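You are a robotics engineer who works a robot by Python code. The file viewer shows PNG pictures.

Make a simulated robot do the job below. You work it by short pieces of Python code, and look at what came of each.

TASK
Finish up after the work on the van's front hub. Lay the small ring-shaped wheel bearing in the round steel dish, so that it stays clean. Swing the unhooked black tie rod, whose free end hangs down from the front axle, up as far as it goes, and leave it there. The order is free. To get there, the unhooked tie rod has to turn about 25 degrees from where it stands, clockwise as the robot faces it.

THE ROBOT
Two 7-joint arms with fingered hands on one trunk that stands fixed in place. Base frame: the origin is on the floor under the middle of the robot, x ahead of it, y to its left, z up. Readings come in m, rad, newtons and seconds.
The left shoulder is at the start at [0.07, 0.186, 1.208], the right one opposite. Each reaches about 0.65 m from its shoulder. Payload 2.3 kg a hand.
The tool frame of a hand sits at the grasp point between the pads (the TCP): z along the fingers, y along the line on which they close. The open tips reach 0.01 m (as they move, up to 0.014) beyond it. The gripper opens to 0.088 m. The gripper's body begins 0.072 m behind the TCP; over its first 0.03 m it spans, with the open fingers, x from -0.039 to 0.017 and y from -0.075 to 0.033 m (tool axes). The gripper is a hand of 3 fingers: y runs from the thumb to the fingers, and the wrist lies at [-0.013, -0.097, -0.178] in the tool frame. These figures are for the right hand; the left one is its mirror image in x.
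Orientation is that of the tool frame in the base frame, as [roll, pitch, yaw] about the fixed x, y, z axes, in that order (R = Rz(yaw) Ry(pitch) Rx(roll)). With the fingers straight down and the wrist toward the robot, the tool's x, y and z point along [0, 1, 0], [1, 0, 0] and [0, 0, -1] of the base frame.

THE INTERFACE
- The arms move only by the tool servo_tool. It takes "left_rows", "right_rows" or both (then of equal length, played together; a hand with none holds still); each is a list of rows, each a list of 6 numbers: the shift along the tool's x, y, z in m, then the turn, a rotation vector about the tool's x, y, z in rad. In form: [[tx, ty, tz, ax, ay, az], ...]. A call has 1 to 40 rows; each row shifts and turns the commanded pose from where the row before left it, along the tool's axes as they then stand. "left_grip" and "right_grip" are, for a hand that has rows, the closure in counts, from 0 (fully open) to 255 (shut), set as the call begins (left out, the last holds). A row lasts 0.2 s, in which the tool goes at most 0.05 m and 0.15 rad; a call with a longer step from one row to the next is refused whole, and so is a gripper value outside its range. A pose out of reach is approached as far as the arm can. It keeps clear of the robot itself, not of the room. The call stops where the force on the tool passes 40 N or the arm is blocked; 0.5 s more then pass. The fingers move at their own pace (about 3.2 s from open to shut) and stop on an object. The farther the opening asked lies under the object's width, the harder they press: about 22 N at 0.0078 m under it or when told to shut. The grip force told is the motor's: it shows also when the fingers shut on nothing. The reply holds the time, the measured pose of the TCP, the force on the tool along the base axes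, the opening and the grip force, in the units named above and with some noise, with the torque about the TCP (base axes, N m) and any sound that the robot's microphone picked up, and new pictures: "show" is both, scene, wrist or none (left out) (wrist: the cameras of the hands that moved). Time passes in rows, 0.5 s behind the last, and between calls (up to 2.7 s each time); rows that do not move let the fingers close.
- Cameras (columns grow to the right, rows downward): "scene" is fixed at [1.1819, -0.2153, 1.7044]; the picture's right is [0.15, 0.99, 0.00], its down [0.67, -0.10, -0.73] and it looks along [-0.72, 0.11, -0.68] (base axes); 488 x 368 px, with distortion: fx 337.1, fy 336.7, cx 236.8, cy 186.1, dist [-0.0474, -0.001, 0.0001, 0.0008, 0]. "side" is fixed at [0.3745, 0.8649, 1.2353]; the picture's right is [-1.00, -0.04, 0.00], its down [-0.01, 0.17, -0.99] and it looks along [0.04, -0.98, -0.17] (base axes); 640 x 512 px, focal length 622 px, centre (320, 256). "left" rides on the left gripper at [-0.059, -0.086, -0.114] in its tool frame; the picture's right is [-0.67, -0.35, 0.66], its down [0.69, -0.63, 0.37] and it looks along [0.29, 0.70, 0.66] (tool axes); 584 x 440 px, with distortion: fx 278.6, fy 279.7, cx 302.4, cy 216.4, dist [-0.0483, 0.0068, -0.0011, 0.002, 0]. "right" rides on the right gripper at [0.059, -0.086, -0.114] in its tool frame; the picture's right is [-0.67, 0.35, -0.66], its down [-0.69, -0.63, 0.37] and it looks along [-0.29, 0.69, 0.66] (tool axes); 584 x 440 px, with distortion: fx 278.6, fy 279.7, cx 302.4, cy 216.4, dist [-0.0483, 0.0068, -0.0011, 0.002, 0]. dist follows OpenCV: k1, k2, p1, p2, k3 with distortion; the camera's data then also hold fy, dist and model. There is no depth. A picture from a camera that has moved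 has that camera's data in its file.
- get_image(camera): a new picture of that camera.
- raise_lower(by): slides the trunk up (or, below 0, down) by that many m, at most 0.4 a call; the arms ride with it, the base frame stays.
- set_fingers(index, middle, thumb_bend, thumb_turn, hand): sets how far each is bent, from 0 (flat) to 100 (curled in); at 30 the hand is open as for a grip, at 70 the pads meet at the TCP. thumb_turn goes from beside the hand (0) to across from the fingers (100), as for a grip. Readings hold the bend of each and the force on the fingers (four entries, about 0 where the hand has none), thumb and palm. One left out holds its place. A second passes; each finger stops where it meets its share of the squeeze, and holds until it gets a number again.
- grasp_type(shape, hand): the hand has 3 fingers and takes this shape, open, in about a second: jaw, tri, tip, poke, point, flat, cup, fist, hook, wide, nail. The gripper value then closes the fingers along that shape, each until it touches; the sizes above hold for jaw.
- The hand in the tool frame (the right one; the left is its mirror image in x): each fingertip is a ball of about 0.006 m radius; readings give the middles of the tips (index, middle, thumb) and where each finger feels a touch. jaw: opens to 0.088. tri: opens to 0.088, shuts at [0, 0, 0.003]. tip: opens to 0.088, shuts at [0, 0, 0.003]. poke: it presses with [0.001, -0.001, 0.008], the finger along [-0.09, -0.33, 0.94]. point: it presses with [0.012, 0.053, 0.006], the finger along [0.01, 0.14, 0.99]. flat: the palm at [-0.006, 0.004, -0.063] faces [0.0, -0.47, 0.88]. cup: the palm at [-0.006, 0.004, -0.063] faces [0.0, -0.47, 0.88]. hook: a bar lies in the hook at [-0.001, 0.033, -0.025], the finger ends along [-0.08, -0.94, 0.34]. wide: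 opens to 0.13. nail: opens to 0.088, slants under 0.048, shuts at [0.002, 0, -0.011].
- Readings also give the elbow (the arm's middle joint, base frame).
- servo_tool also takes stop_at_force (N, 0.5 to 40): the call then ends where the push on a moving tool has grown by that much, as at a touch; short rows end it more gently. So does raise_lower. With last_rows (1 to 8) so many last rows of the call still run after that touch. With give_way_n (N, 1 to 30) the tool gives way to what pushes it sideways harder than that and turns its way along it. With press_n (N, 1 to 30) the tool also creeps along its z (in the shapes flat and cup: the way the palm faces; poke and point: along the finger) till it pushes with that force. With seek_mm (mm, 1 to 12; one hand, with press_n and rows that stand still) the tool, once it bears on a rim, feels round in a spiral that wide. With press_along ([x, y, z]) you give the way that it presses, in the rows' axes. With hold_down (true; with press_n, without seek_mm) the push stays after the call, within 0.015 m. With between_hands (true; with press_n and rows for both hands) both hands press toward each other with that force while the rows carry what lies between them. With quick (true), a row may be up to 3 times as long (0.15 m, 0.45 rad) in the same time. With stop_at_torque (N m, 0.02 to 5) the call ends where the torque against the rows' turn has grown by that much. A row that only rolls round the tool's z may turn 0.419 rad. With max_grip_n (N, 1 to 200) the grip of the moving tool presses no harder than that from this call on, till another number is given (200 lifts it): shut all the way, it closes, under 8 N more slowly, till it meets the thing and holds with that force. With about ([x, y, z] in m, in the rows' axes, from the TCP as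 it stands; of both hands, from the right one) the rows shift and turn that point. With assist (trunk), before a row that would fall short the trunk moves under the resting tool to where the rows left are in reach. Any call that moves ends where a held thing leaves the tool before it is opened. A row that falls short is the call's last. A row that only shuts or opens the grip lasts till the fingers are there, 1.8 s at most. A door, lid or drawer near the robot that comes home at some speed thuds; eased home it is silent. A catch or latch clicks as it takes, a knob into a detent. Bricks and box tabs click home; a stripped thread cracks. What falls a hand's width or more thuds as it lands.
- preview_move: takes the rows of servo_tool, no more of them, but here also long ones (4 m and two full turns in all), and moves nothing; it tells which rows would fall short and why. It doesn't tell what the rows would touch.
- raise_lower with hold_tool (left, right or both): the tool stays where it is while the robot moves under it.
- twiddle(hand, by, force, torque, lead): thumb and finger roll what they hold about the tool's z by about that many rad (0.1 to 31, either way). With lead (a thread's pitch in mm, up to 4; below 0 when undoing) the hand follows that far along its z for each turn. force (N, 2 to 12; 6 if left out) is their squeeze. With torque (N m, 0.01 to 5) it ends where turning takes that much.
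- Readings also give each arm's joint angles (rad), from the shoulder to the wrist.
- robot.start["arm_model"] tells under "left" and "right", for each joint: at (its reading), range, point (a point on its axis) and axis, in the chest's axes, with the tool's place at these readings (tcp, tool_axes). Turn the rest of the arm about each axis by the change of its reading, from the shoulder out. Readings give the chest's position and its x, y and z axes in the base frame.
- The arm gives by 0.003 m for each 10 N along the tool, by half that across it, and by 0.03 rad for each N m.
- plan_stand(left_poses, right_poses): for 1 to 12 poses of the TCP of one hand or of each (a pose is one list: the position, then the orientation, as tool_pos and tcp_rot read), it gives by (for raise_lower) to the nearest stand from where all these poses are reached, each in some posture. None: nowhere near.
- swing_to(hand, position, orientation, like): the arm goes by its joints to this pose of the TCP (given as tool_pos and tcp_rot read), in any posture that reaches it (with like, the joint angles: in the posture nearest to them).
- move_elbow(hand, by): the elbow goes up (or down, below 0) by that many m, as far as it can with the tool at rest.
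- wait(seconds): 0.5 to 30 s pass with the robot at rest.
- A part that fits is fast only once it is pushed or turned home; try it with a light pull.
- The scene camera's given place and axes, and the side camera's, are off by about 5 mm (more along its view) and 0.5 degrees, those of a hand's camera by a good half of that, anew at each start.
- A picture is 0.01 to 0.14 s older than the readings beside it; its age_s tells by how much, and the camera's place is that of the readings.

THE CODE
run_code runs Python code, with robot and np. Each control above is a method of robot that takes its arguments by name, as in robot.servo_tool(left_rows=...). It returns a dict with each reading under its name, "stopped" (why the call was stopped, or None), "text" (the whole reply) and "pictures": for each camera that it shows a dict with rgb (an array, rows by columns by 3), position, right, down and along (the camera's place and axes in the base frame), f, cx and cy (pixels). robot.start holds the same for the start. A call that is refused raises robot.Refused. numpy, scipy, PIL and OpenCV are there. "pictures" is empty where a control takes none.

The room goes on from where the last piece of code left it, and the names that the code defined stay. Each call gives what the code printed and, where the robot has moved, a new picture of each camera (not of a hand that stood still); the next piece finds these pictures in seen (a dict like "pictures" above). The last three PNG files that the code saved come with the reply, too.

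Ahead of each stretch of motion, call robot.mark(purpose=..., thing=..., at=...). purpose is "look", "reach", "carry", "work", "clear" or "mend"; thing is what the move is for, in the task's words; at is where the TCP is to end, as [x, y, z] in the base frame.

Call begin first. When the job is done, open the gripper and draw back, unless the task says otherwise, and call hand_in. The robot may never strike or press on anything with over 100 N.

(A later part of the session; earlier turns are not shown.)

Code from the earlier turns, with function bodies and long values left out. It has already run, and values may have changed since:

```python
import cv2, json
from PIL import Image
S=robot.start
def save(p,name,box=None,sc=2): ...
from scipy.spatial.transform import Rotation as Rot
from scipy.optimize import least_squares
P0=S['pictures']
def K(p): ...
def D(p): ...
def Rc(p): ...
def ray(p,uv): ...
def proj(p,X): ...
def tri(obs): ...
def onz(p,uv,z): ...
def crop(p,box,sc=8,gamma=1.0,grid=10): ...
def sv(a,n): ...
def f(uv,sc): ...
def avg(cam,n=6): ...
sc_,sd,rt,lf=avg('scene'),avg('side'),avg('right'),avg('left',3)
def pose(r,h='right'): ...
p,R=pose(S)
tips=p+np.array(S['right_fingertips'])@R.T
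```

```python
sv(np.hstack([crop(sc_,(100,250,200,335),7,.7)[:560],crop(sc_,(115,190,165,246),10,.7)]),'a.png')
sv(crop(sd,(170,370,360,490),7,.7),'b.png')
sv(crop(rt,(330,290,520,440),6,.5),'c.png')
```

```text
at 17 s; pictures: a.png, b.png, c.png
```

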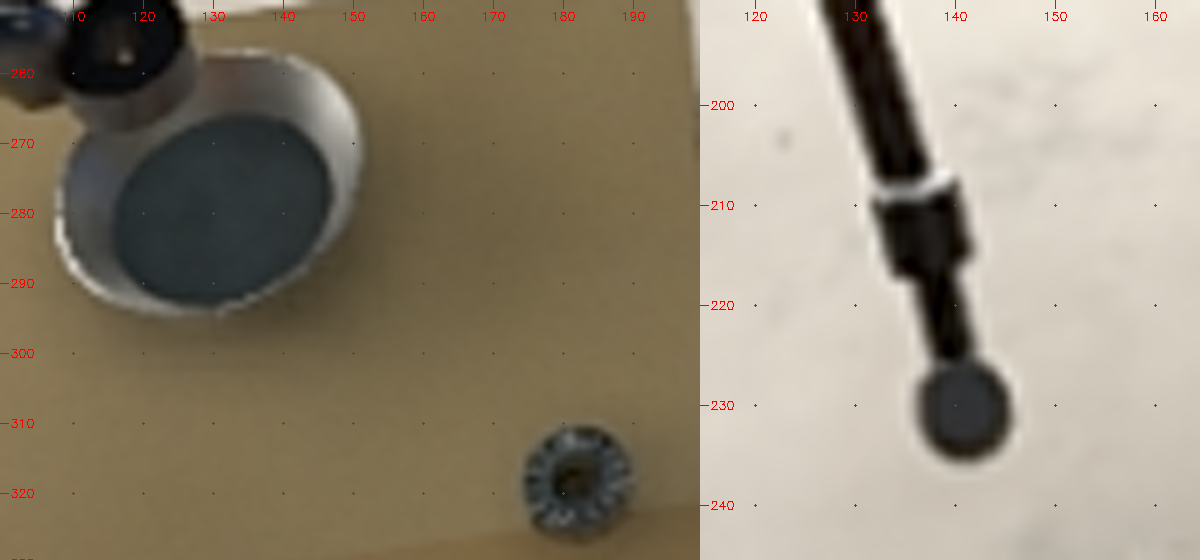

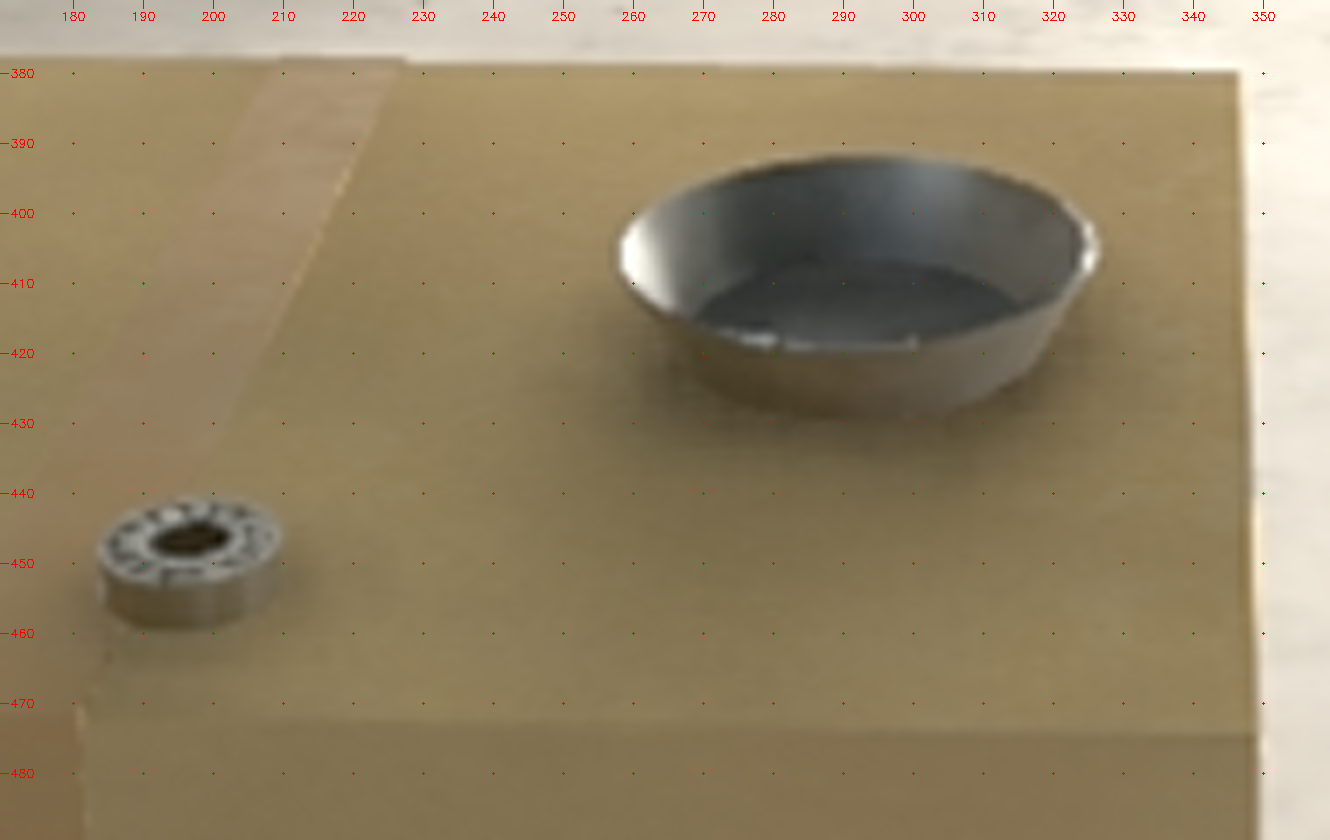

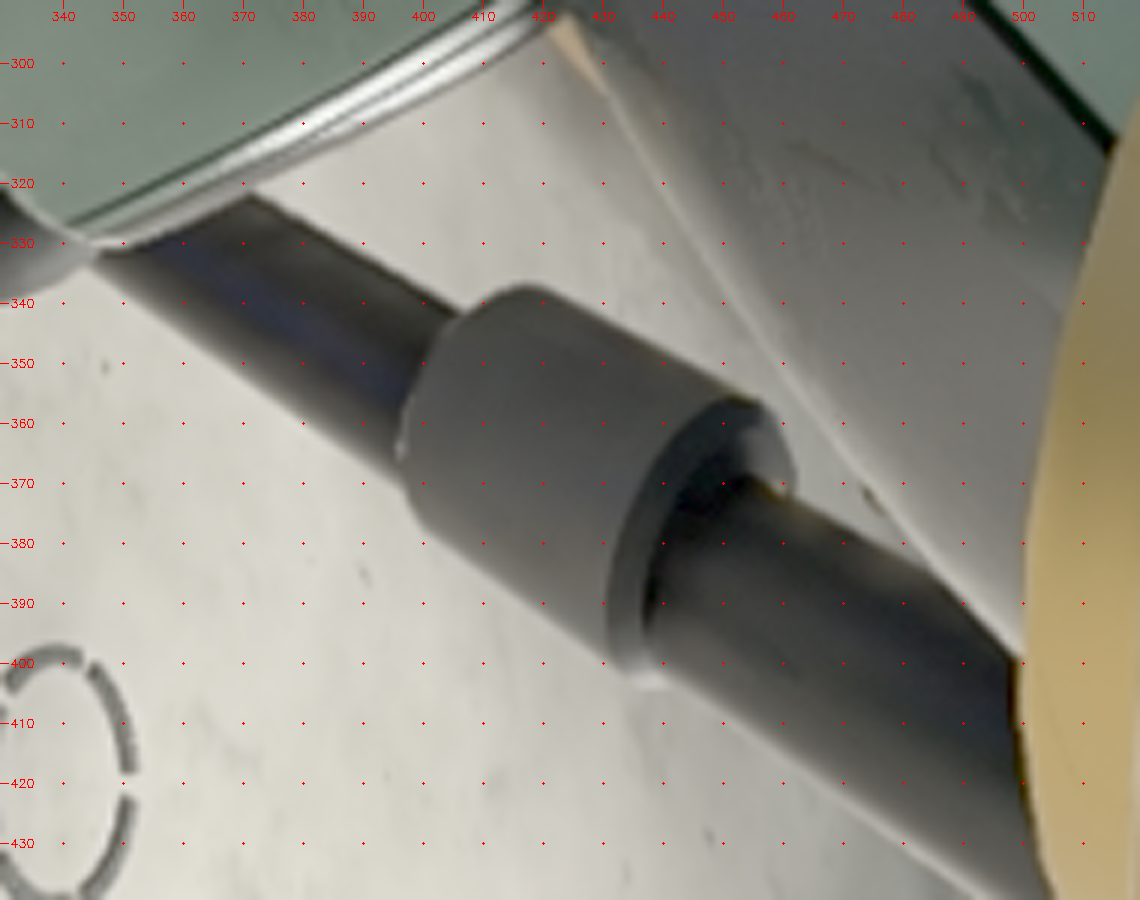

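```python
def corr(p,x):
    q=dict(p);R=Rc(p); q['position']=np.array(p['position'])+R.T@x[:3]
    R2=Rot.from_rotvec(x[3:6]).as_matrix()@R
    q['right'],q['down'],q['along']=R2; return q
def tipsW(r,h):
    p,R=pose(r,h); return p+np.array(r[h+'_fingertips'])@R.T
TL,TR=tipsW(S,'left'),tipsW(S,'right')
known=[('scene',sc_,TR[0],(127.7,91.3),.7),('scene',sc_,TR[1],(122.5,93),.7),('scene',sc_,TL[0],(375.3,102),.7),('scene',sc_,TL[1],(380.8,102.2),.7),('scene',sc_,TL[2],(360.5,84.3),1),
('side',sd,TL[1],(227.5,111),1.5),('side',sd,TL[0],(231.5,110.5),1.5),('side',sd,TL[2],(337,109),1.5),('side',sd,TR[0],(373.3,130.3),1),('side',sd,TR[1],(372.5,131),1),('side',sd,TR[2],(424,129.3),1),
('right',rt,TR[0],(309.5,208.8),2),('right',rt,TR[1],(323,223.3),2),('right',rt,TR[2],(240,361),4)]
pts={'bearing':[('scene',sc_,(182,317.3),.6),('side',sd,(196.8,446.7),.6),('right',rt,(193,203.8),.6)],
'dishrim':[('scene',sc_,(129.4,275.4),.7),('side',sd,(292.2,405.2),.7),('right',rt,(203.6,288.2),.7)],
'dishbot':[('scene',sc_,(131.3,279.5),.7),('right',rt,(200,290.5),.7)],
'rodend':[('scene',sc_,(141,230.4),.7),('side',sd,(286.3,314),.7),('right',rt,(222,236),1.5)],
'clamplo':[('scene',sc_,(136.7,212),.6),('side',sd,(302.2,290),.6),('right',rt,(228,242.5),1.5)],
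'clamphi':[('scene',sc_,(94,74),.6),('side',sd,(399.7,115),.6),('right',rt,(428,368.5),2)],
'c1':[('scene',sc_,f((592,732),3),.7),('side',sd,(349.3,474.5),.7),('right',rt,f((197,644),2.4),.7)],
'c2':[('side',sd,(346.5,380),.7),('right',rt,(240,383),3)],
}
cams=['scene','side','right']
def solve():
    names=list(pts)
    x0=np.concatenate([np.zeros(18)]+[tri([(o[1],o[2]) for o in pts[n]])[0] for n in names])
    def res(x):
        C={c:x[6*i:6*i+6] for i,c in enumerate(cams)}; r=[]
        for c in cams:
            k=.55 if c=='right' else 1
            r+=list(C[c]/(k*np.array([.004,.004,.007,.007,.007,.007])))
        for c,p,X,uv,s in known: r+=list((proj(corr(p,C[c]),X)[0]-uv)/s)
        for i,n in enumerate(names):
            for c,p,uv,s in pts[n]: r+=list((proj(corr(p,C[c]),x[18+3*i:21+3*i])[0]-uv)/s)
        return np.array(r)
    s=least_squares(res,x0); x=s.x
    cov=np.sqrt(np.diag(np.linalg.inv(s.jac.T@s.jac)))
    C={c:x[6*i:6*i+6] for i,c in enumerate(cams)}
    X={n:x[18+3*i:21+3*i] for i,n in enumerate(names)}
    print('cost',s.cost,len(s.fun),np.abs(s.fun).max())
    for c in C: print(c,C[c].round(4))
    for i,n in enumerate(names): print(n,X[n].round(4),cov[18+3*i:21+3*i].round(4))
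    return C,X
np.set_printoptions(suppress=True,precision=4)
C,X=solve()
sc1,sd1,rt1=corr(sc_,C['scene']),corr(sd,C['side']),corr(rt,C['right'])
d=X['clamplo']-X['clamphi'];print(np.linalg.norm(d));d/=np.linalg.norm(d);print(d,np.degrees(np.arccos(-d[2])),np.degrees(np.arctan2(d[1],d[0])), np.linalg.norm(X['rodend']-X['clamplo']))
for s in (0.04,.06,.08,.1):
    Q=X['clamphi']-s*d;print(s,Q,proj(sc1,Q),proj(sd1,Q))
print('bearing diam',np.linalg.norm(onz(sd1,(183.7,447.5),X['bearing'][2])-onz(sd1,(210,446),X['bearing'][2])), 26.3/622*np.dot(X['bearing']-sd1['position'],sd1['along']))
print('dish diam',69/622*np.dot(X['dishrim']-sd1['position'],sd1['along']))
print('hose end',tri([(sc1,f((474,492),3)),(sd1,f((576,396),2.2)),(rt1,f((677,247),2.4))]))
print('steer arm eye',tri([(sc1,f((353,772),3)),(sd1,f((322,322),2.2)),(rt1,f((868,192),2.4))]))
```

```text
cost 8.536192282676197 90 1.3353928316799575
scene [ 0.0032  0.0024 -0.0004  0.0025 -0.0081 -0.0089]
side [ 0.0025  0.0001  0.0018  0.003  -0.0093  0.0004]
right [ 0.0015  0.0005  0.0028  0.0008 -0.004   0.0014]
bearing [ 0.6571 -0.3075  0.6374] [0.0022 0.0021 0.0031]
dishrim [ 0.4759 -0.4833  0.6525] [0.0022 0.0024 0.0031]
dishbot [ 0.4755 -0.4843  0.6233] [0.0025 0.0025 0.0045]
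rodend [ 0.481  -0.3961  0.8929] [0.0018 0.0021 0.0022]
clamplo [ 0.4479 -0.4018  0.9432] [0.0016 0.0019 0.0019]
clamphi [ 0.2484 -0.4578  1.3025] [0.0011 0.0017 0.0011]
c1 [ 0.3485 -0.2367  0.6209] [0.0022 0.0021 0.0029]
c2 [ 0.3485 -0.7225  0.6233] [0.0029 0.0115 0.0057]
0.4147852651877308
[ 0.481   0.1351 -0.8663] 29.972326105271755 15.684541723490867 0.060418715838079194
0.04 [ 0.2292 -0.4632  1.3371] [[89.4749 58.914 ]] [[409.0341  98.0021]]
0.06 [ 0.2196 -0.4659  1.3545] [[87.2454 51.4406]] [[413.7912  89.4676]]
0.08 [ 0.21   -0.4686  1.3718] [[85.0052 43.9075]] [[418.5526  80.9253]]
0.1 [ 0.2003 -0.4713  1.3891] [[82.7551 36.3156]] [[423.3183  72.3751]]
bearing diam 0.05248506184833752 0.053424714683693024
dish diam 0.1584754965911192
hose end (array([ 0.5174, -0.3   ,  1.1767]), [array([-0. , -0.2]), array([-0.4, -0.1]), array([-0.2,  0.4])])
steer arm eye (array([ 0.774 , -0.3708,  1.2086]), [array([ -1.9, -15.6]), array([-9.9, 15.1]), array([ 6.6, -2.6])])
at 17 s; pictures: none, as the robot has not moved
```

```python
AM=S['arm_model']['right']
q_at=np.array(AM['at']);rng=np.array(AM['range']);PT=np.array(AM['point']);AX=np.array(AM['axis']);AX/=np.linalg.norm(AX,axis=1)[:,None]
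CH0=np.array(S['chest position']);CR=np.array(S['chest axes']).T
def fk(q,ch=CH0):
    R=np.eye(3);t=np.zeros(3);P=[]
    for i in range(7):
        P.append(R@PT[i]+t)
        Ri=Rot.from_rotvec(AX[i]*(q[i]-q_at[i])).as_matrix()
        t=R@(PT[i]-Ri@PT[i])+t;R=R@Ri
    tcp=R@np.array(AM['tcp'])+t; Rt=R@np.array(AM['tool_axes']).T
    return ch+CR@tcp,CR@Rt,ch+np.array(P)@CR.T
print(fk(q_at))
for e in (0.035,.1,.2,.3,.5,.8,2.5):
    q=q_at.copy();q[3]=e;P=fk(q)[2];print(e,np.linalg.norm(P[5]-P[1]))
def eul(R): return Rot.from_matrix(R).as_euler('xyz')
def P6(p,R): return [float(v) for v in list(p)+list(eul(R))]
Rdown=np.array([[0,1,0],[1,0,0],[0,0,-1.]]).T
Wt=np.array([-.013,-.097,-.178])
B=np.array([.657,-.3075,.631]); sh=np.array([.0706,-.186])
def Rb(phi,psi,p=B,dyaw=0):
    R=Rdown@Rot.from_euler('x',-np.radians(psi)).as_matrix()@Rot.from_euler('y',np.radians(phi)).as_matrix()
    w=-R@Wt; a=np.arctan2(*(p[:2]-sh)[::-1])-np.arctan2(w[1],w[0])+np.radians(dyaw)
    return Rot.from_euler('z',a).as_matrix()@R
for psi in (0,5,10):
  for phi in (30,35,40,45,50,55):
    R=Rb(phi,psi);w=B+R@Wt
    r=robot.plan_stand(right_poses=[P6(B,R)])
    print(psi,phi,R[:,0],R[:,1],w,np.linalg.norm(w[:2]-sh).round(3),r.get('by'))
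print(r['text'])
```

```text
(array([ 0.2548, -0.3732,  1.2725]), array([[ 0.0001,  1.    ,  0.0017],
       [ 1.    , -0.0001,  0.0002],
       [ 0.0002,  0.0017, -1.    ]]), array([[ 0.0706, -0.132 ,  1.2089],
       [ 0.0706, -0.1857,  1.2088],
       [ 0.1037, -0.1766,  1.2683],
       [ 0.1787, -0.1781,  1.4117],
       [ 0.1792, -0.2445,  1.4379],
       [ 0.1576, -0.3859,  1.4502],
       [ 0.1908, -0.3859,  1.4063]]))
0.035 0.44071382286065186
0.1 0.44172962931881476
0.2 0.44238263022105206
0.3 0.4419316345607999
0.5 0.4377249524195969
0.8 0.423253049365936
2.5 0.18325277344516255
0 30 [0.7316 0.4634 0.5   ] [ 0.5351 -0.8448  0.    ] [ 0.5204 -0.2792  0.7787] 0.459 None
0 35 [0.7164 0.3971 0.5736] [ 0.4848 -0.8746  0.    ] [ 0.5114 -0.2773  0.7694] 0.45 None
0 40 [0.6871 0.3388 0.6428] [ 0.4422 -0.8969  0.    ] [ 0.5026 -0.2755  0.759 ] 0.441 None
0 45 [0.6461 0.2874 0.7071] [ 0.4064 -0.9137  0.    ] [ 0.4942 -0.2738  0.7477] 0.433 None
0 50 [0.5954 0.2421 0.766 ] [ 0.3767 -0.9263  0.    ] [ 0.4864 -0.2722  0.7355] 0.425 None
0 55 [0.5368 0.202  0.8192] [ 0.3522 -0.9359  0.    ] [ 0.4794 -0.2707  0.7224] 0.417 -0.5
5 30 [0.6768 0.5421 0.4981] [ 0.583  -0.8078  0.0872] [ 0.5116 -0.2774  0.7696] 0.45 None
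5 35 [0.6661 0.4793 0.5714] [ 0.5315 -0.8426  0.0872] [ 0.5037 -0.2757  0.7604] 0.442 None
5 40 [0.6413 0.4227 0.6403] [ 0.4861 -0.8695  0.0872] [ 0.4958 -0.2741  0.7501] 0.434 None
5 45 [0.6045 0.372  0.7044] [ 0.4465 -0.8905  0.0872] [ 0.4884 -0.2726  0.7388] 0.427 None
5 50 [0.5575 0.3268 0.7631] [ 0.4123 -0.9069  0.0872] [ 0.4815 -0.2711  0.7266] 0.42 None
5 55 [0.5021 0.2864 0.816 ] [ 0.3829 -0.9197  0.0872] [ 0.4753 -0.2699  0.7136] 0.413 -0.5
10 30 [0.6217 0.6091 0.4924] [ 0.6156 -0.7687  0.1736] [ 0.503  -0.2756  0.7596] 0.442 None
10 35 [0.6141 0.5511 0.5649] [ 0.5645 -0.807   0.1736] [ 0.4961 -0.2742  0.7504] 0.435 None
10 40 [0.5929 0.4978 0.633 ] [ 0.5179 -0.8376  0.1736] [ 0.4893 -0.2728  0.7402] 0.428 None
10 45 [0.5597 0.4492 0.6964] [ 0.476  -0.8622  0.1736] [ 0.4828 -0.2714  0.7291] 0.421 None
10 50 [0.5163 0.4053 0.7544] [ 0.4385 -0.8818  0.1736] [ 0.4768 -0.2702  0.717 ] 0.415 -0.5
10 55 [0.4642 0.3657 0.8067] [ 0.4054 -0.8975  0.1736] [ 0.4715 -0.2691  0.7042] 0.409 -0.5
by: -0.5
at 29 s; pictures: scene, side
```

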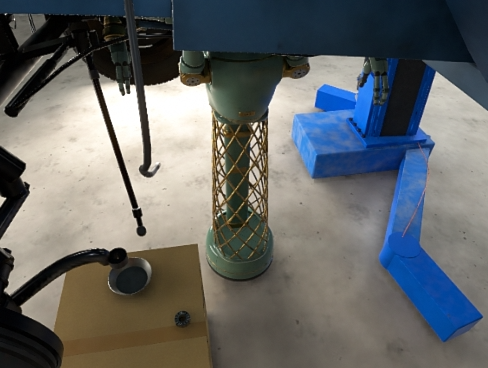

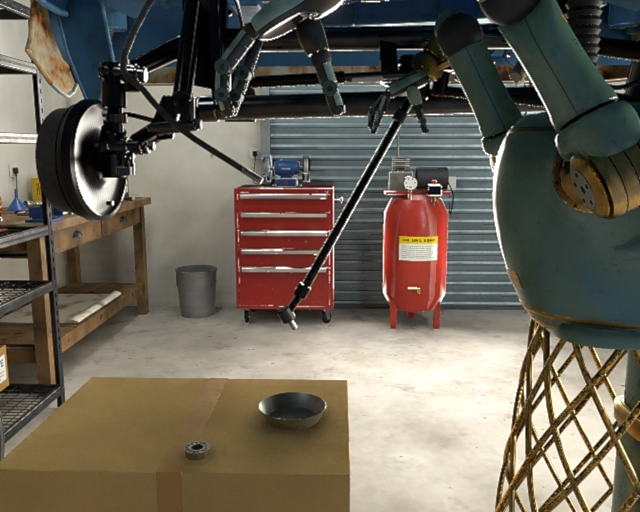

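```python
def rows_from(p0,R0,poses):
    rows=[];p,R=np.array(p0),R0
    for p1,R1 in poses:
        rows.append([float(v) for v in list(R.T@(np.array(p1)-p))+list(Rot.from_matrix(R.T@R1).as_rotvec())]);p,R=np.array(p1),R1
    return rows
p0,R0=pose(S)
for psi,phi in ((0,30),(5,35),(5,40),(5,45),(5,50)):
    R=Rb(phi,psi);w=B+R@Wt;dz=1.209-w[2]
    r=robot.preview_move(right_rows=rows_from(p0,R0,[(np.array([.45,-.3,1.1]),R),(B+[0,0,dz],R)]))
    print(psi,phi,r['text'])
print({k:v for k,v in r.items() if k!='pictures'})
```

```text
0 30 right hand would fall short: row 2 (row 2: the arm is stretched; short by 0.017 m and 0.0 rad; no clear posture reaches the last pose from here; with assist the robot looks for a place from which the rows are in reach)
right fingertips at the last pose, as now bent (base frame): [[0.687, -0.347, 1.062], [0.678, -0.354, 1.054], [0.63, -0.265, 1.06]]
5 35 every row is in reach
right fingertips at the last pose, as now bent (base frame): [[0.687, -0.346, 1.085], [0.679, -0.354, 1.076], [0.631, -0.266, 1.074]]
5 40 every row is in reach
right fingertips at the last pose, as now bent (base frame): [[0.685, -0.348, 1.096], [0.677, -0.354, 1.086], [0.633, -0.264, 1.084]]
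5 45 every row is in reach
right fingertips at the last pose, as now bent (base frame): [[0.683, -0.349, 1.107], [0.675, -0.355, 1.097], [0.635, -0.263, 1.096]]
5 50 every row is in reach
right fingertips at the last pose, as now bent (base frame): [[0.681, -0.35, 1.12], [0.674, -0.355, 1.109], [0.637, -0.262, 1.108]]
{'stopped': None, 'text': 'every row is in reach\nright fingertips at the last pose, as now bent (base frame): [[0.681, -0.35, 1.12], [0.674, -0.355, 1.109], [0.637, -0.262, 1.108]]', 'every row is in reach': '', 'right fingertips at the last pose, as now bent (base frame)': [[0.681, -0.35, 1.12], [0.674, -0.355, 1.109], [0.637, -0.262, 1.108]]}
at 35 s; pictures: scene, side
```

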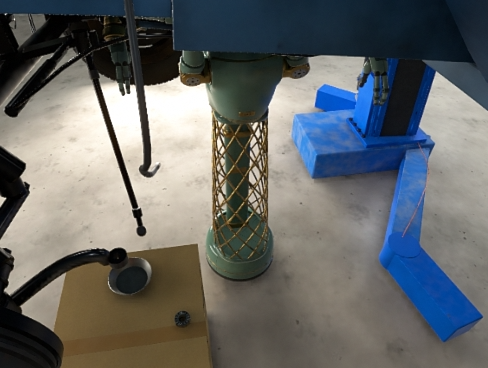

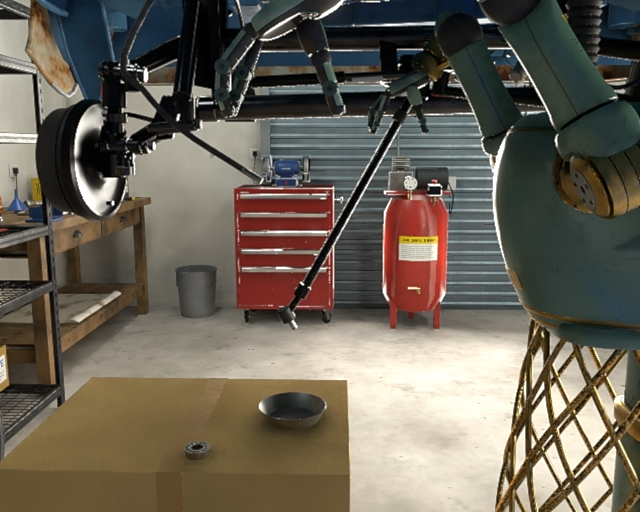

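```python
from scipy.spatial.transform import Slerp
az=np.radians(15.3); U=np.array([np.cos(az),np.sin(az),0]); N=np.array([np.sin(az),-np.cos(az),0]); Z=np.array([0,0,1.])
PIV=X['clamphi']-0.06*d
def dv(a): a=np.radians(a); return np.sin(a)*U-np.cos(a)*Z
def tv(a): a=np.radians(a); return np.cos(a)*U+np.sin(a)*Z
RG=.42
def rodpose(a,back=0,diag=18,alpha=5,deep=.002):
    z=tv(a-diag);R=np.array([np.cross(N,z),N,z]).T
    R=Rot.from_rotvec(dv(a)*np.radians(alpha)).as_matrix()@R
    return PIV+RG*dv(a)+R[:,2]*(deep-back),R
def ease(s): return s*s*(3-2*s)
def bez(ps,s):
    ps=[np.array(p,float) for p in ps]
    while len(ps)>1: ps=[a+(b-a)*s for a,b in zip(ps,ps[1:])]
    return ps[0]
def path(ctrl,Ra,Rb_,n,rfrac=1.):
    sl=Slerp([0,1],Rot.from_matrix([Ra,Rb_]))
    return [(bez(ctrl,ease(i/n)),sl(ease(min(1,i/n/rfrac))).as_matrix()) for i in range(1,n+1)]
HP=np.array([[.005,.049,.002],[-.009,.05,.003],[0,-.05,.001],[.012,.055,-.03],[-.016,.055,-.03],[0,.03,-.065],[0,-.035,-.06],[.059,-.086,-.114],[-.013,-.097,-.178],[-.013,-.065,-.135]])
def clr(p,R,a):
    Q=p+HP@R.T-PIV;s=np.clip(Q@dv(a),0,.55);D_=np.linalg.norm(Q-np.outer(s,dv(a)),axis=1);return D_.min().round(3),D_.argmin()
def chk(rows): r=np.array(rows);return len(r),np.linalg.norm(r[:,:3],axis=1).max().round(4),np.linalg.norm(r[:,3:],axis=1).max().round(3)
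dz=np.array([0,0,.15])
pp,Rp=rodpose(30,.06); print(pp,Rp)
ps=path([p0-dz,p0-dz+[.02,0,-.08],pp-.05*Rp[:,2],pp],R0,Rp,24)
for p,R in ps[::2]: print(p,clr(p,R,30),p+R@Wt,np.linalg.norm(p+R@Wt-[.07,-.186,1.208-.15]).round(3))
al=ps+[rodpose(30)]+[rodpose(a) for a in (35,40,45,50,55,60)]+[rodpose(55,.08)]
rows=rows_from(p0-dz,R0,al);print(chk(rows[:24]))
print(robot.preview_move(right_rows=rows)['text'])
print('lift arm',tri([(sc1,f((1447,952),3)),(lf,(327,385))]),tri([(sc1,f((1338,1010),3)),(lf,(350,363))]))
```

```text
[ 0.3663 -0.4208  0.9788] [[-0.1944  0.1901  0.9623]
 [-0.0811 -0.9808  0.1773]
 [ 0.9776 -0.0436  0.2061]]
[ 0.2582 -0.3734  1.1202] (np.float64(0.049), np.int64(4)) [ 0.1604 -0.3876  1.2976] 0.326
[ 0.2606 -0.3737  1.1111] (np.float64(0.046), np.int64(4)) [ 0.1543 -0.3938  1.283 ] 0.318
[ 0.2654 -0.3754  1.0949] (np.float64(0.041), np.int64(4)) [ 0.1437 -0.4045  1.2549] 0.303
[ 0.2727 -0.3795  1.0736] (np.float64(0.04), np.int64(4)) [ 0.1312 -0.4171  1.2144] 0.286
[ 0.2826 -0.3865  1.05  ] (np.float64(0.042), np.int64(3)) [ 0.1198 -0.4279  1.1643] 0.269
[ 0.2948 -0.3956  1.0268] (np.float64(0.047), np.int64(3)) [ 0.113  -0.4335  1.1091] 0.256
[ 0.3087 -0.4052  1.0067] (np.float64(0.054), np.int64(0)) [ 0.1131 -0.4313  1.055 ] 0.249
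[ 0.3234 -0.4135  0.9916] (np.float64(0.063), np.int64(0)) [ 0.1211 -0.4209  1.0082] 0.245
[ 0.3377 -0.4191  0.9823] (np.float64(0.069), np.int64(0)) [ 0.1354 -0.4042  0.9729] 0.243
[ 0.3504 -0.4215  0.9783] (np.float64(0.073), np.int64(0)) [ 0.1526 -0.385   0.9503] 0.241
[ 0.3602 -0.4216  0.9779] (np.float64(0.073), np.int64(0)) [ 0.1682 -0.3679  0.9386] 0.239
[ 0.3656 -0.4209  0.9786] (np.float64(0.071), np.int64(0)) [ 0.1778 -0.3576  0.9341] 0.238
(24, np.float64(0.0139), np.float64(0.134))
every row is in reach
right fingertips at the last pose, as now bent (base frame): [[0.498, -0.434, 1.219], [0.508, -0.432, 1.208], [0.479, -0.337, 1.221]]
lift arm (array([0.6866, 1.0344, 0.2043]), [array([-0.5,  0.2]), array([-0.5,  0.1])]) (array([0.7166, 0.8828, 0.1395]), [array([ 5.3, -1. ]), array([ 4.9, -1.4])])
at 38 s; pictures: scene, side
```

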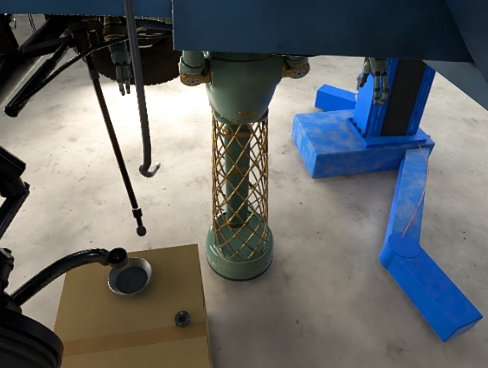

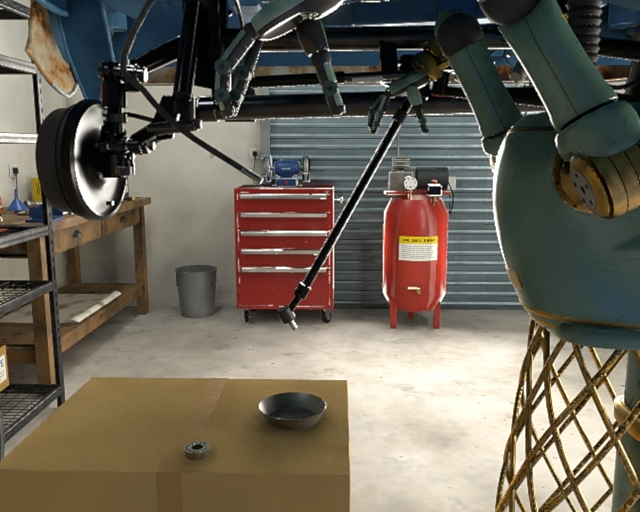

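```python
def brief(r,h='right'):
    print('stopped',r['stopped'],'t',r.get('clock'))
    for k in ('tool_pos','tcp_rot','wrist_force','ft_torque','gripper_width','gripper_force','finger forces','joint angles','elbow'):
        print(' ',k,r.get(h+'_'+k))
    print('  chest',r.get('chest position'))
robot.mark(purpose='reach',thing='unhooked black tie rod',at=[float(v) for v in rodpose(30)[0]])
r=robot.raise_lower(by=-0.15);brief(r)
if not r['stopped']:
    p,R=pose(r)
    ps=path([p,p+[0,0,-.08],pp-.06*Rp[:,2],pp],R,Rp,23)
    rows=rows_from(p,R,ps);print(chk(rows),min(clr(a,b,30) for a,b in ps))
    pv=robot.preview_move(right_rows=rows);print(pv['text'])
    if 'every row is in reach' in pv['text']:
        r=robot.servo_tool(right_rows=rows,right_grip=0);print(r['text'])
```

```text
stopped None t 40.1
  tool_pos [0.2575, -0.3742, 1.1214]
  tcp_rot [-3.14, -0.002, 1.571]
  wrist_force [-0.1, 0.7, -0.3]
  ft_torque [0.01, 0.0, 0.0]
  gripper_width 0.0876
  gripper_force 0.1
  finger forces [0.0, 0.1, 0.0, 0.1, 0.0, 0.0]
  joint angles [2.637, -0.131, -1.744, 1.695, -2.018, 1.73, 1.506]
  elbow [0.179, -0.1751, 1.259]
  chest [0.0029, -0.0012, 1.0578]
(23, np.float64(0.0145), np.float64(0.14)) (np.float64(0.045), np.int64(4))
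every row is in reach
right fingertips at the last pose, as now bent (base frame): [[0.376, -0.468, 0.982], [0.38, -0.468, 0.968], [0.358, -0.371, 0.981]]
clock: 45.7
left_tool_pos: [0.4252, 0.2744, 1.121]
left_tcp_rot: [-3.14, 0.0, 1.571]
left_wrist_force: [-0.5, -0.3, 0.2]
left_ft_torque: [-0.01, -0.01, 0.01]
left_gripper_width: 0.0877
left_gripper_force: 0.2
left_shape: jaw
left_bend: [30.0, 30.0, 30.0, 97.0]
left_finger forces: [0.0, 0.0, 0.0, 0.1, 0.1, 0.0]
left_fingertips: [[-0.0056, 0.0491, 0.0019], [0.0089, 0.0495, 0.0025], [-0.0002, -0.0496, 0.001]]
left_joint angles: [2.684, -0.281, -1.004, 1.401, -2.108, 1.269, 2.236]
left_elbow: [0.1798, 0.1403, 1.2576]
right_tool_pos: [0.3666, -0.4208, 0.9791]
right_tcp_rot: [-0.199, -1.357, -2.756]
right_wrist_force: [-0.8, 0.3, -0.4]
right_ft_torque: [0.01, 0.03, 0.02]
right_gripper_width: 0.0876
right_gripper_force: 0.1
right_shape: jaw
right_bend: [30.0, 30.0, 30.0, 97.0]
right_finger forces: [0.1, 0.1, 0.1, 0.0, 0.0, 0.0]
right_fingertips: [[0.0052, 0.049, 0.0022], [-0.0092, 0.0495, 0.0032], [0.0003, -0.0503, 0.0007]]
right_joint angles: [2.648, 1.049, -0.726, 2.238, -0.723, 1.693, 1.403]
right_elbow: [0.1323, -0.3931, 1.1395]
right joints allow a turn about the tool's z of: [1.047, -3.316]
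trunk travel left (down, up): [-0.616, 0.224]
chest position: [0.0036, -0.0024, 1.0597]
chest axes: [[1.0, 0.0, -0.0034], [0.0, 1.0, 0.002], [0.0034, -0.002, 1.0]]
at 46 s; pictures: scene, right, left, side
```

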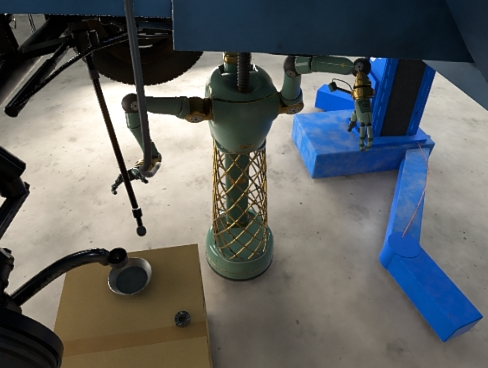

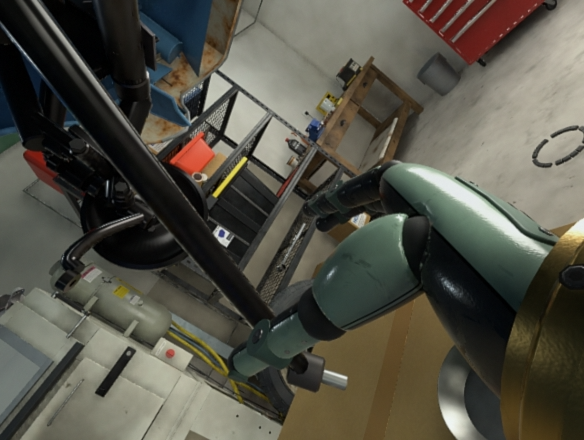

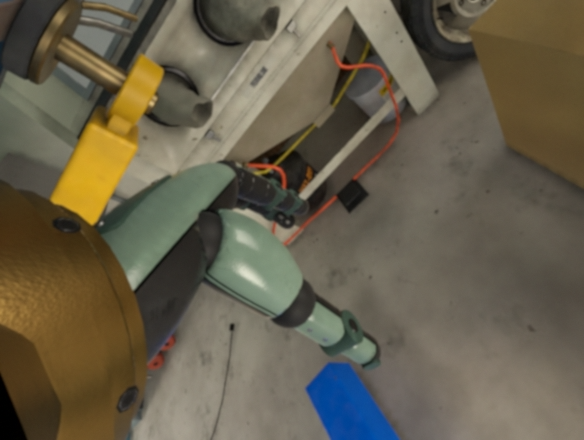

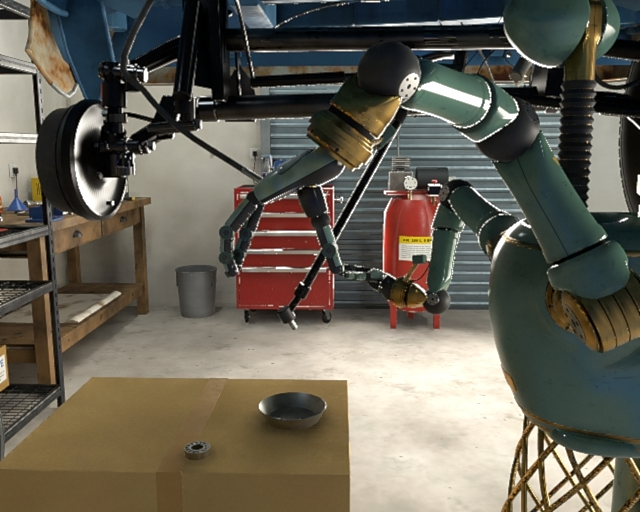

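```python
def overlay(p,Xs,sc=2,gamma=.7,col=(255,0,0)):
    a=crop(p,(0,0,p['rgb'].shape[1],p['rgb'].shape[0]),sc,gamma,0)
    for uv in proj(p,Xs):
        if np.abs(uv).max()<3000: cv2.circle(a,(int((uv[0]+.5)*sc),int((uv[1]+.5)*sc)),2,col,-1)
    return a
rt2raw=seen['right']; rt2=corr(rt2raw,C['right'])
L=[PIV+s*dv(30) for s in np.arange(0,.54,.02)]+[X['rodend']]
sv(overlay(rt2,L),'a.png')
sv(overlay(corr(seen['scene'],C['scene']),L+list(tipsW(r,'right')),4)[:1000,200:800],'b.png')
sv(overlay(rt1,L),'c.png')
```

```text
at 46 s; pictures: a.png, b.png, c.png
```

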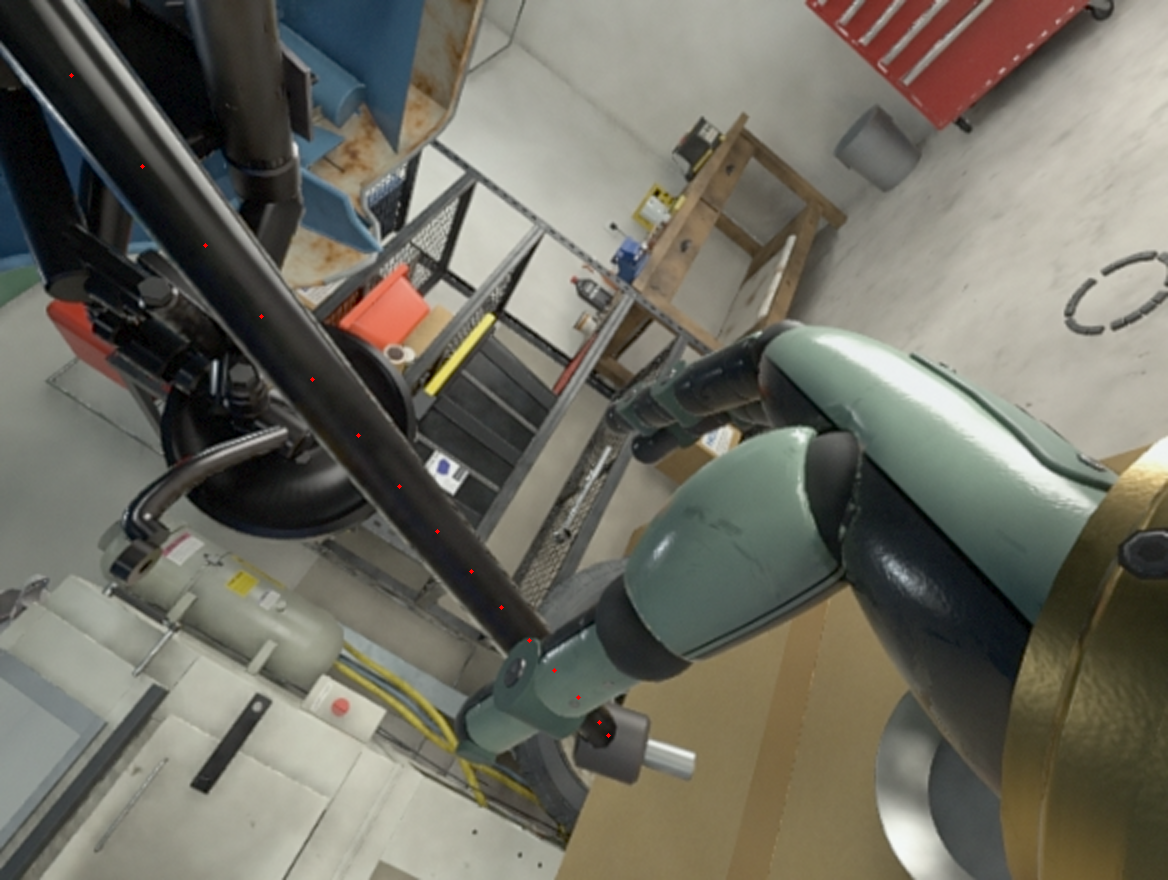

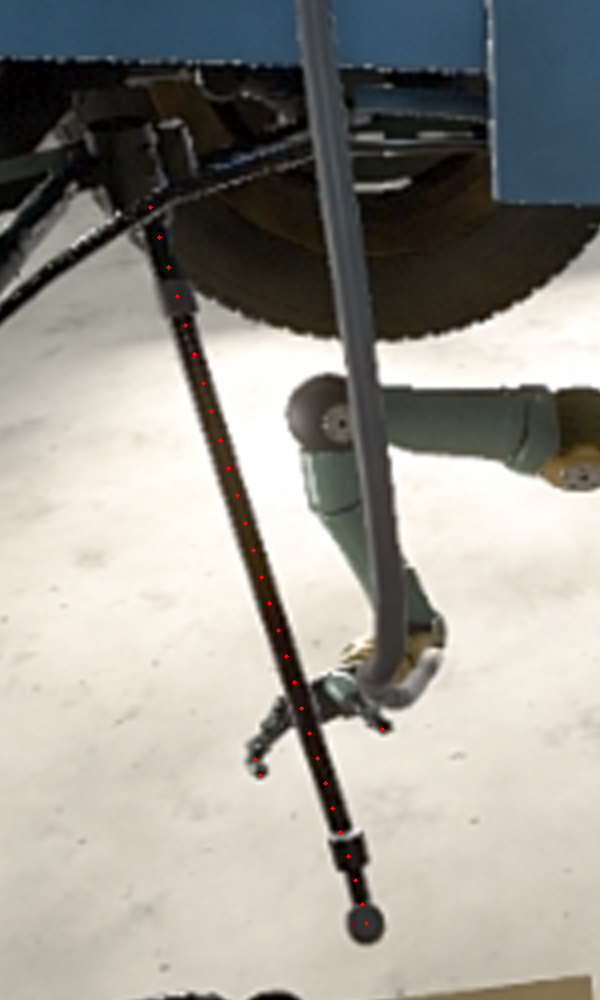

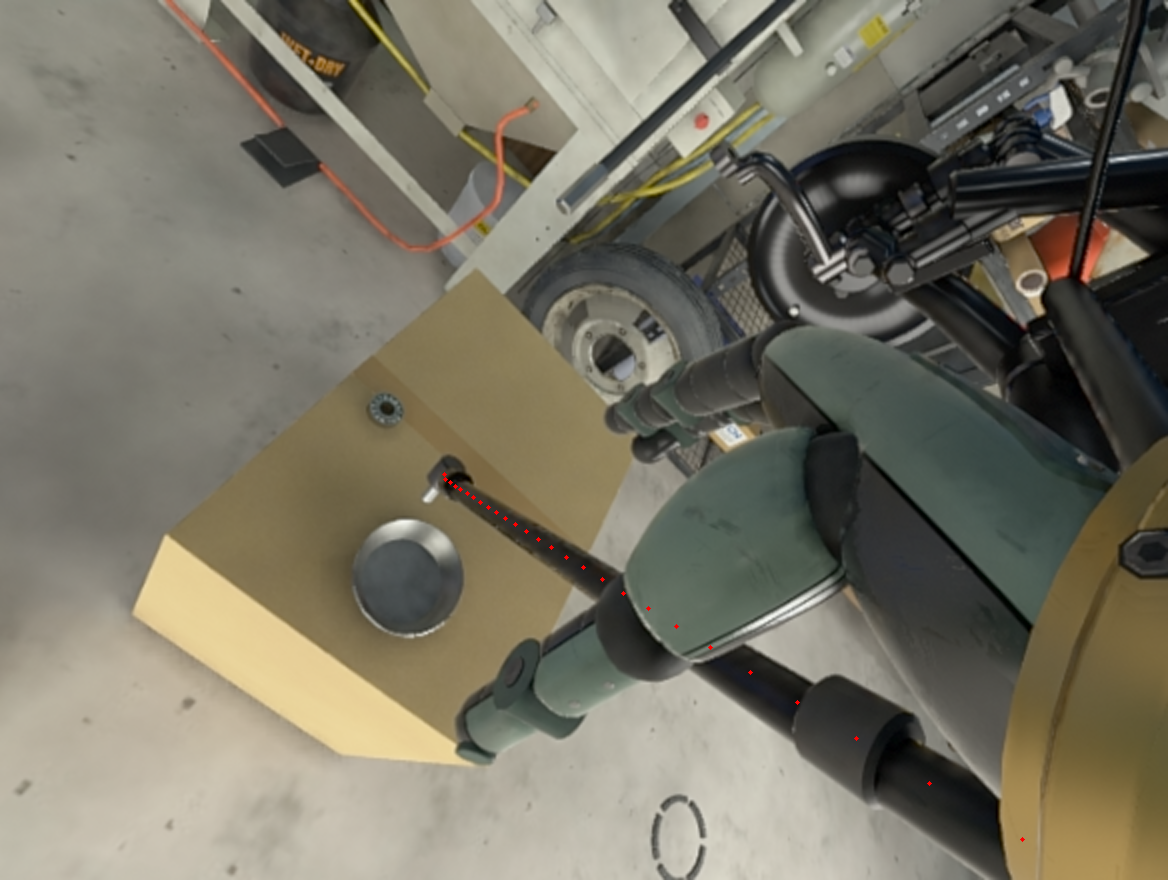

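```python
p,R=pose(r); pg,Rg=rodpose(30,deep=.003)
rows=rows_from(p,R,path([p,pg],R,Rg,7))
r=robot.servo_tool(right_rows=rows,right_grip=115);brief(r)
if not r['stopped'] and np.linalg.norm(r['right_wrist_force'])<4:
    r=robot.servo_tool(right_rows=[[0]*6],right_grip=255);brief(r);print(r['text'])
```

```text
stopped None t 47.5
  tool_pos [0.4245, -0.4091, 0.9904]
  tcp_rot [-0.199, -1.357, -2.756]
  wrist_force [-0.1, 0.6, -0.1]
  ft_torque [-0.01, 0.0, -0.01]
  gripper_width 0.0467
  gripper_force 0.1
  finger forces [0.0, 0.1, 0.0, 0.1, 0.0, 0.0]
  joint angles [2.571, 1.084, -0.377, 2.131, -0.572, 1.506, 1.25]
  elbow [0.1423, -0.3929, 1.1312]
  chest [0.0039, -0.0024, 1.0597]
stopped None t 50.0
  tool_pos [0.4284, -0.4085, 0.9904]
  tcp_rot [-0.203, -1.36, -2.749]
  wrist_force [4.6, 1.4, 0.8]
  ft_torque [0.05, -0.02, 0.02]
  gripper_width 0.0095
  gripper_force 22.0
  finger forces [7.0, 1.4, 0.0, 0.1, 12.9, 0.0]
  joint angles [2.573, 1.084, -0.377, 2.131, -0.572, 1.504, 1.253]
  elbow [0.1423, -0.3929, 1.1312]
  chest [0.0057, -0.0005, 1.0585]
clock: 50.0
left_tool_pos: [0.4261, 0.2746, 1.1222]
left_tcp_rot: [-3.14, 0.0, 1.571]
left_wrist_force: [0.9, 0.2, 0.6]
left_mean force: [-0.04, 0.03, -0.08]
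left_ft_torque: [-0.01, 0.0, 0.04]
left_gripper_width: 0.0877
left_gripper_force: 0.1
left_shape: jaw
left_bend: [30.0, 30.0, 30.0, 97.0]
left_finger forces: [0.1, 0.0, 0.1, 0.0, 0.0, 0.1]
left_fingertips: [[-0.0056, 0.0491, 0.0019], [0.0089, 0.0495, 0.0025], [-0.0002, -0.0496, 0.001]]
left_joint angles: [2.693, -0.29, -1.004, 1.417, -2.108, 1.269, 2.231]
left_elbow: [0.1785, 0.1402, 1.2556]
right_tool_pos: [0.4284, -0.4085, 0.9904]
right_tcp_rot: [-0.203, -1.36, -2.749]
right_wrist_force: [4.6, 1.4, 0.8]
right_mean force: [1.11, -0.29, 0.39]
right_ft_torque: [0.05, -0.02, 0.02]
right_gripper_width: 0.0095
right_gripper_force: 22.0
right_shape: jaw
right_bend: [71.0, 71.0, 67.0, 100.0]
right_finger forces: [7.0, 1.4, 0.0, 0.1, 12.9, 0.0]
right_fingertips: [[0.0044, 0.0054, 0.0012], [-0.0087, 0.0058, 0.0006], [0.0019, -0.0024, -0.0011]]
right_touch: [[0.0065, 0.0116, -0.0139], [-0.0107, 0.0071, -0.0042], [0.0011, -0.0023, -0.0078]]
right_joint angles: [2.573, 1.084, -0.377, 2.131, -0.572, 1.504, 1.253]
right_elbow: [0.1423, -0.3929, 1.1312]
right joints allow a turn about the tool's z of: [1.047, -4.887]
trunk travel left (down, up): [-0.616, 0.224]
chest position: [0.0057, -0.0005, 1.0585]
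chest axes: [[1.0, 0.0007, -0.0052], [-0.0007, 1.0, 0.0009], [0.0052, -0.0009, 1.0]]
at 50 s; pictures: scene, right, side
```

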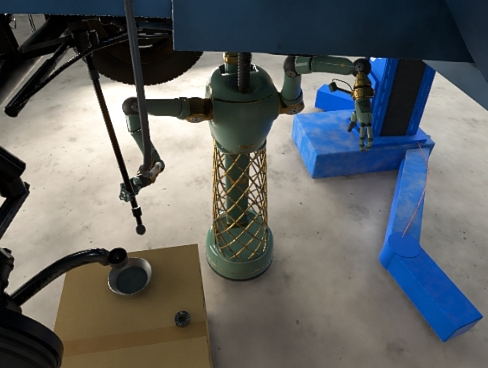

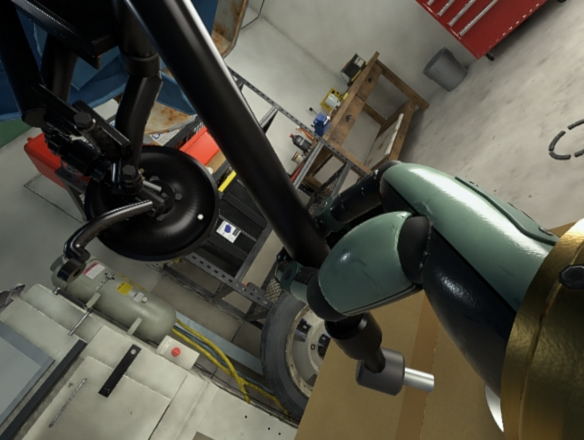

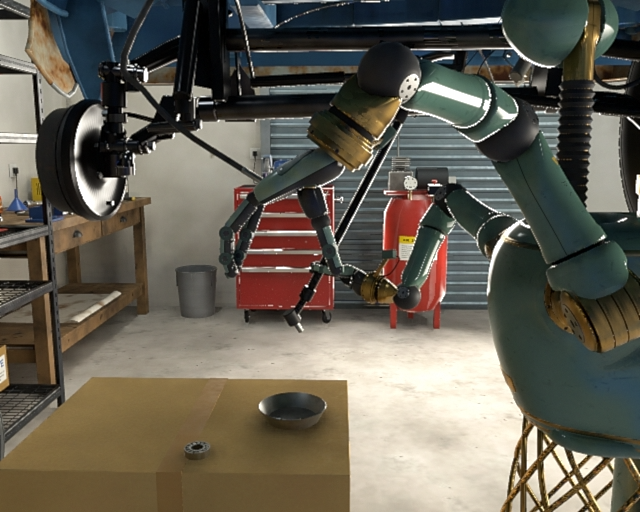

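```python
def arc(p,R,angs):
    out=[]
    for a in angs:
        Q=Rot.from_rotvec(N*np.radians(a)).as_matrix(); out.append((PIV+Q@(p-PIV),Q@R))
    return out
print(Rot.from_rotvec(N*np.radians(10)).as_matrix()@dv(30),dv(40))
robot.mark(purpose='work',thing='unhooked black tie rod',at=[float(v) for v in arc(pg,Rg,[27])[0][0]])
ps=arc(pg,Rg,[18*ease(i/16) for i in range(1,17)])
rows=rows_from(pg,Rg,ps);print(chk(rows),ps[-1][0])
r=robot.servo_tool(right_rows=rows);brief(r);print(r.get('right_touch'),r.get('right_fingertips'))
print([l for l in r['text'].split('\n') if not l.startswith(('left','right'))])
```

```text
[ 0.62    0.1696 -0.766 ] [ 0.62    0.1696 -0.766 ]
(16, np.float64(0.0123), np.float64(0.029)) [ 0.5232 -0.3831  1.0749]
stopped stopped in row 6 (right hand): the held thing left the tool; the commanded pose is now the measured one t 51.4
  tool_pos [0.4538, -0.4015, 1.0096]
  tcp_rot [-0.18, -1.276, -2.773]
  wrist_force [-0.6, -1.3, -0.2]
  ft_torque [-0.01, -0.01, 0.01]
  gripper_width 0.0
  gripper_force 0.0
  finger forces [0.4, 0.1, 0.0, 0.0, 0.1, 0.2]
  joint angles [2.449, 1.096, -0.126, 2.049, -0.515, 1.477, 1.218]
  elbow [0.154, -0.3933, 1.1231]
  chest [0.0037, -0.0016, 1.06]
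[[0.0082, 0.015, -0.0521], None, None] [[0.0059, 0.0041, 0.0029], [-0.0093, 0.0038, 0.0024], [-0.0009, -0.0008, 0.0006]]
['clock: 51.4', 'trunk travel left (down, up): [-0.617, 0.223]', 'chest position: [0.0037, -0.0016, 1.06]', 'chest axes: [[1.0, -0.0001, -0.0041], [0.0001, 1.0, 0.0019], [0.0041, -0.0019, 1.0]]', 'stopped in row 6 (right hand): the held thing left the tool; the commanded pose is now the measured one']
at 51 s; pictures: scene, right, side
```

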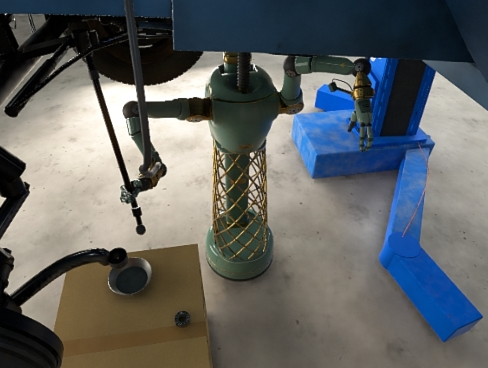

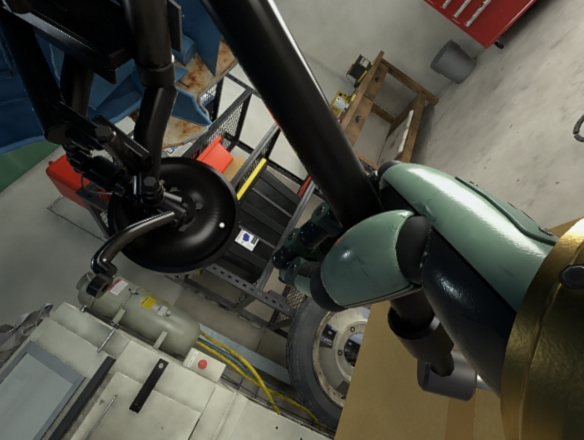

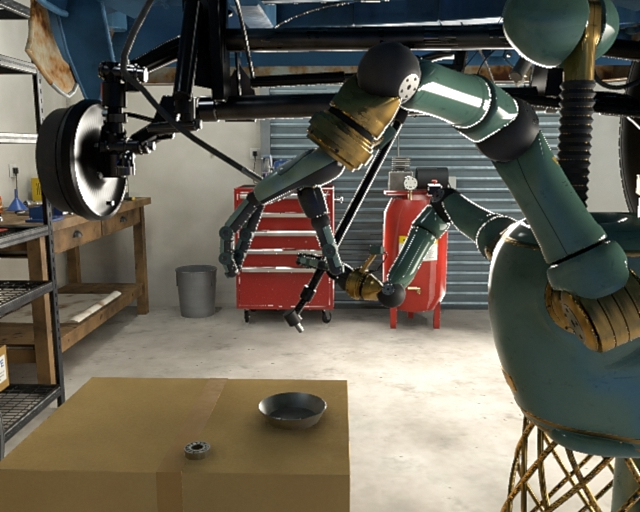

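```python
def polar(p):
    q=np.array(p)-PIV;return np.degrees(np.arctan2(q@U,-q[2])),np.hypot(q@U,q[2]),q@N
p,R=pose(r);print(polar(p))
robot.mark(purpose='work',thing='unhooked black tie rod',at=[float(v) for v in arc(p,R,[27])[0][0]])
ps=arc(p,R,[19*ease(i/18) for i in range(1,19)])
rows=rows_from(p,R,ps);print(chk(rows),ps[-1][0])
print(robot.preview_move(right_rows=rows_from(p,R,arc(p,R,[10,20,28,33])))['text'])
r=robot.servo_tool(right_rows=rows);brief(r);print(r.get('right_touch'),r.get('right_fingertips'),polar(r['right_tool_pos']))
cmd=ps[-1] if not r['stopped'] else pose(r)
print([l for l in r['text'].split('\n') if not l.startswith(('left','right'))])
```

```text
(np.float64(35.16267795961842), np.float64(0.4218299289145248), np.float64(-0.00034897441001447246))
(18, np.float64(0.0116), np.float64(0.028)) [ 0.5493 -0.3754  1.1075]
every row is in reach
right fingertips at the last pose, as now bent (base frame): [[0.595, -0.367, 1.204], [0.605, -0.364, 1.194], [0.598, -0.361, 1.199]]
stopped None t 55.5
  tool_pos [0.5475, -0.3791, 1.1057]
  tcp_rot [-0.116, -0.942, -2.828]
  wrist_force [-5.1, -6.9, -6.9]
  ft_torque [-0.05, -0.18, 0.25]
  gripper_width 0.0
  gripper_force 3.3
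  finger forces [0.0, 0.1, 0.1, 0.0, 0.0, 10.4]
  joint angles [2.126, 0.801, 0.407, 1.588, -0.269, 1.431, 1.358]
  elbow [0.2245, -0.3459, 1.1276]
  chest [0.004, -0.0059, 1.0588]
None [[0.0054, 0.0026, 0.0041], [-0.0092, 0.0035, 0.0028], [-0.0006, -0.0039, 0.0022]] (np.float64(53.74704305690329), np.float64(0.42065436470818846), np.float64(0.0027698441982862716))
['clock: 55.5', 'trunk travel left (down, up): [-0.617, 0.223]', 'chest position: [0.004, -0.0059, 1.0588]', 'chest axes: [[1.0, -0.0002, -0.0039], [0.0002, 1.0, 0.0066], [0.0039, -0.0066, 1.0]]']
at 55 s; pictures: scene, right, side
```

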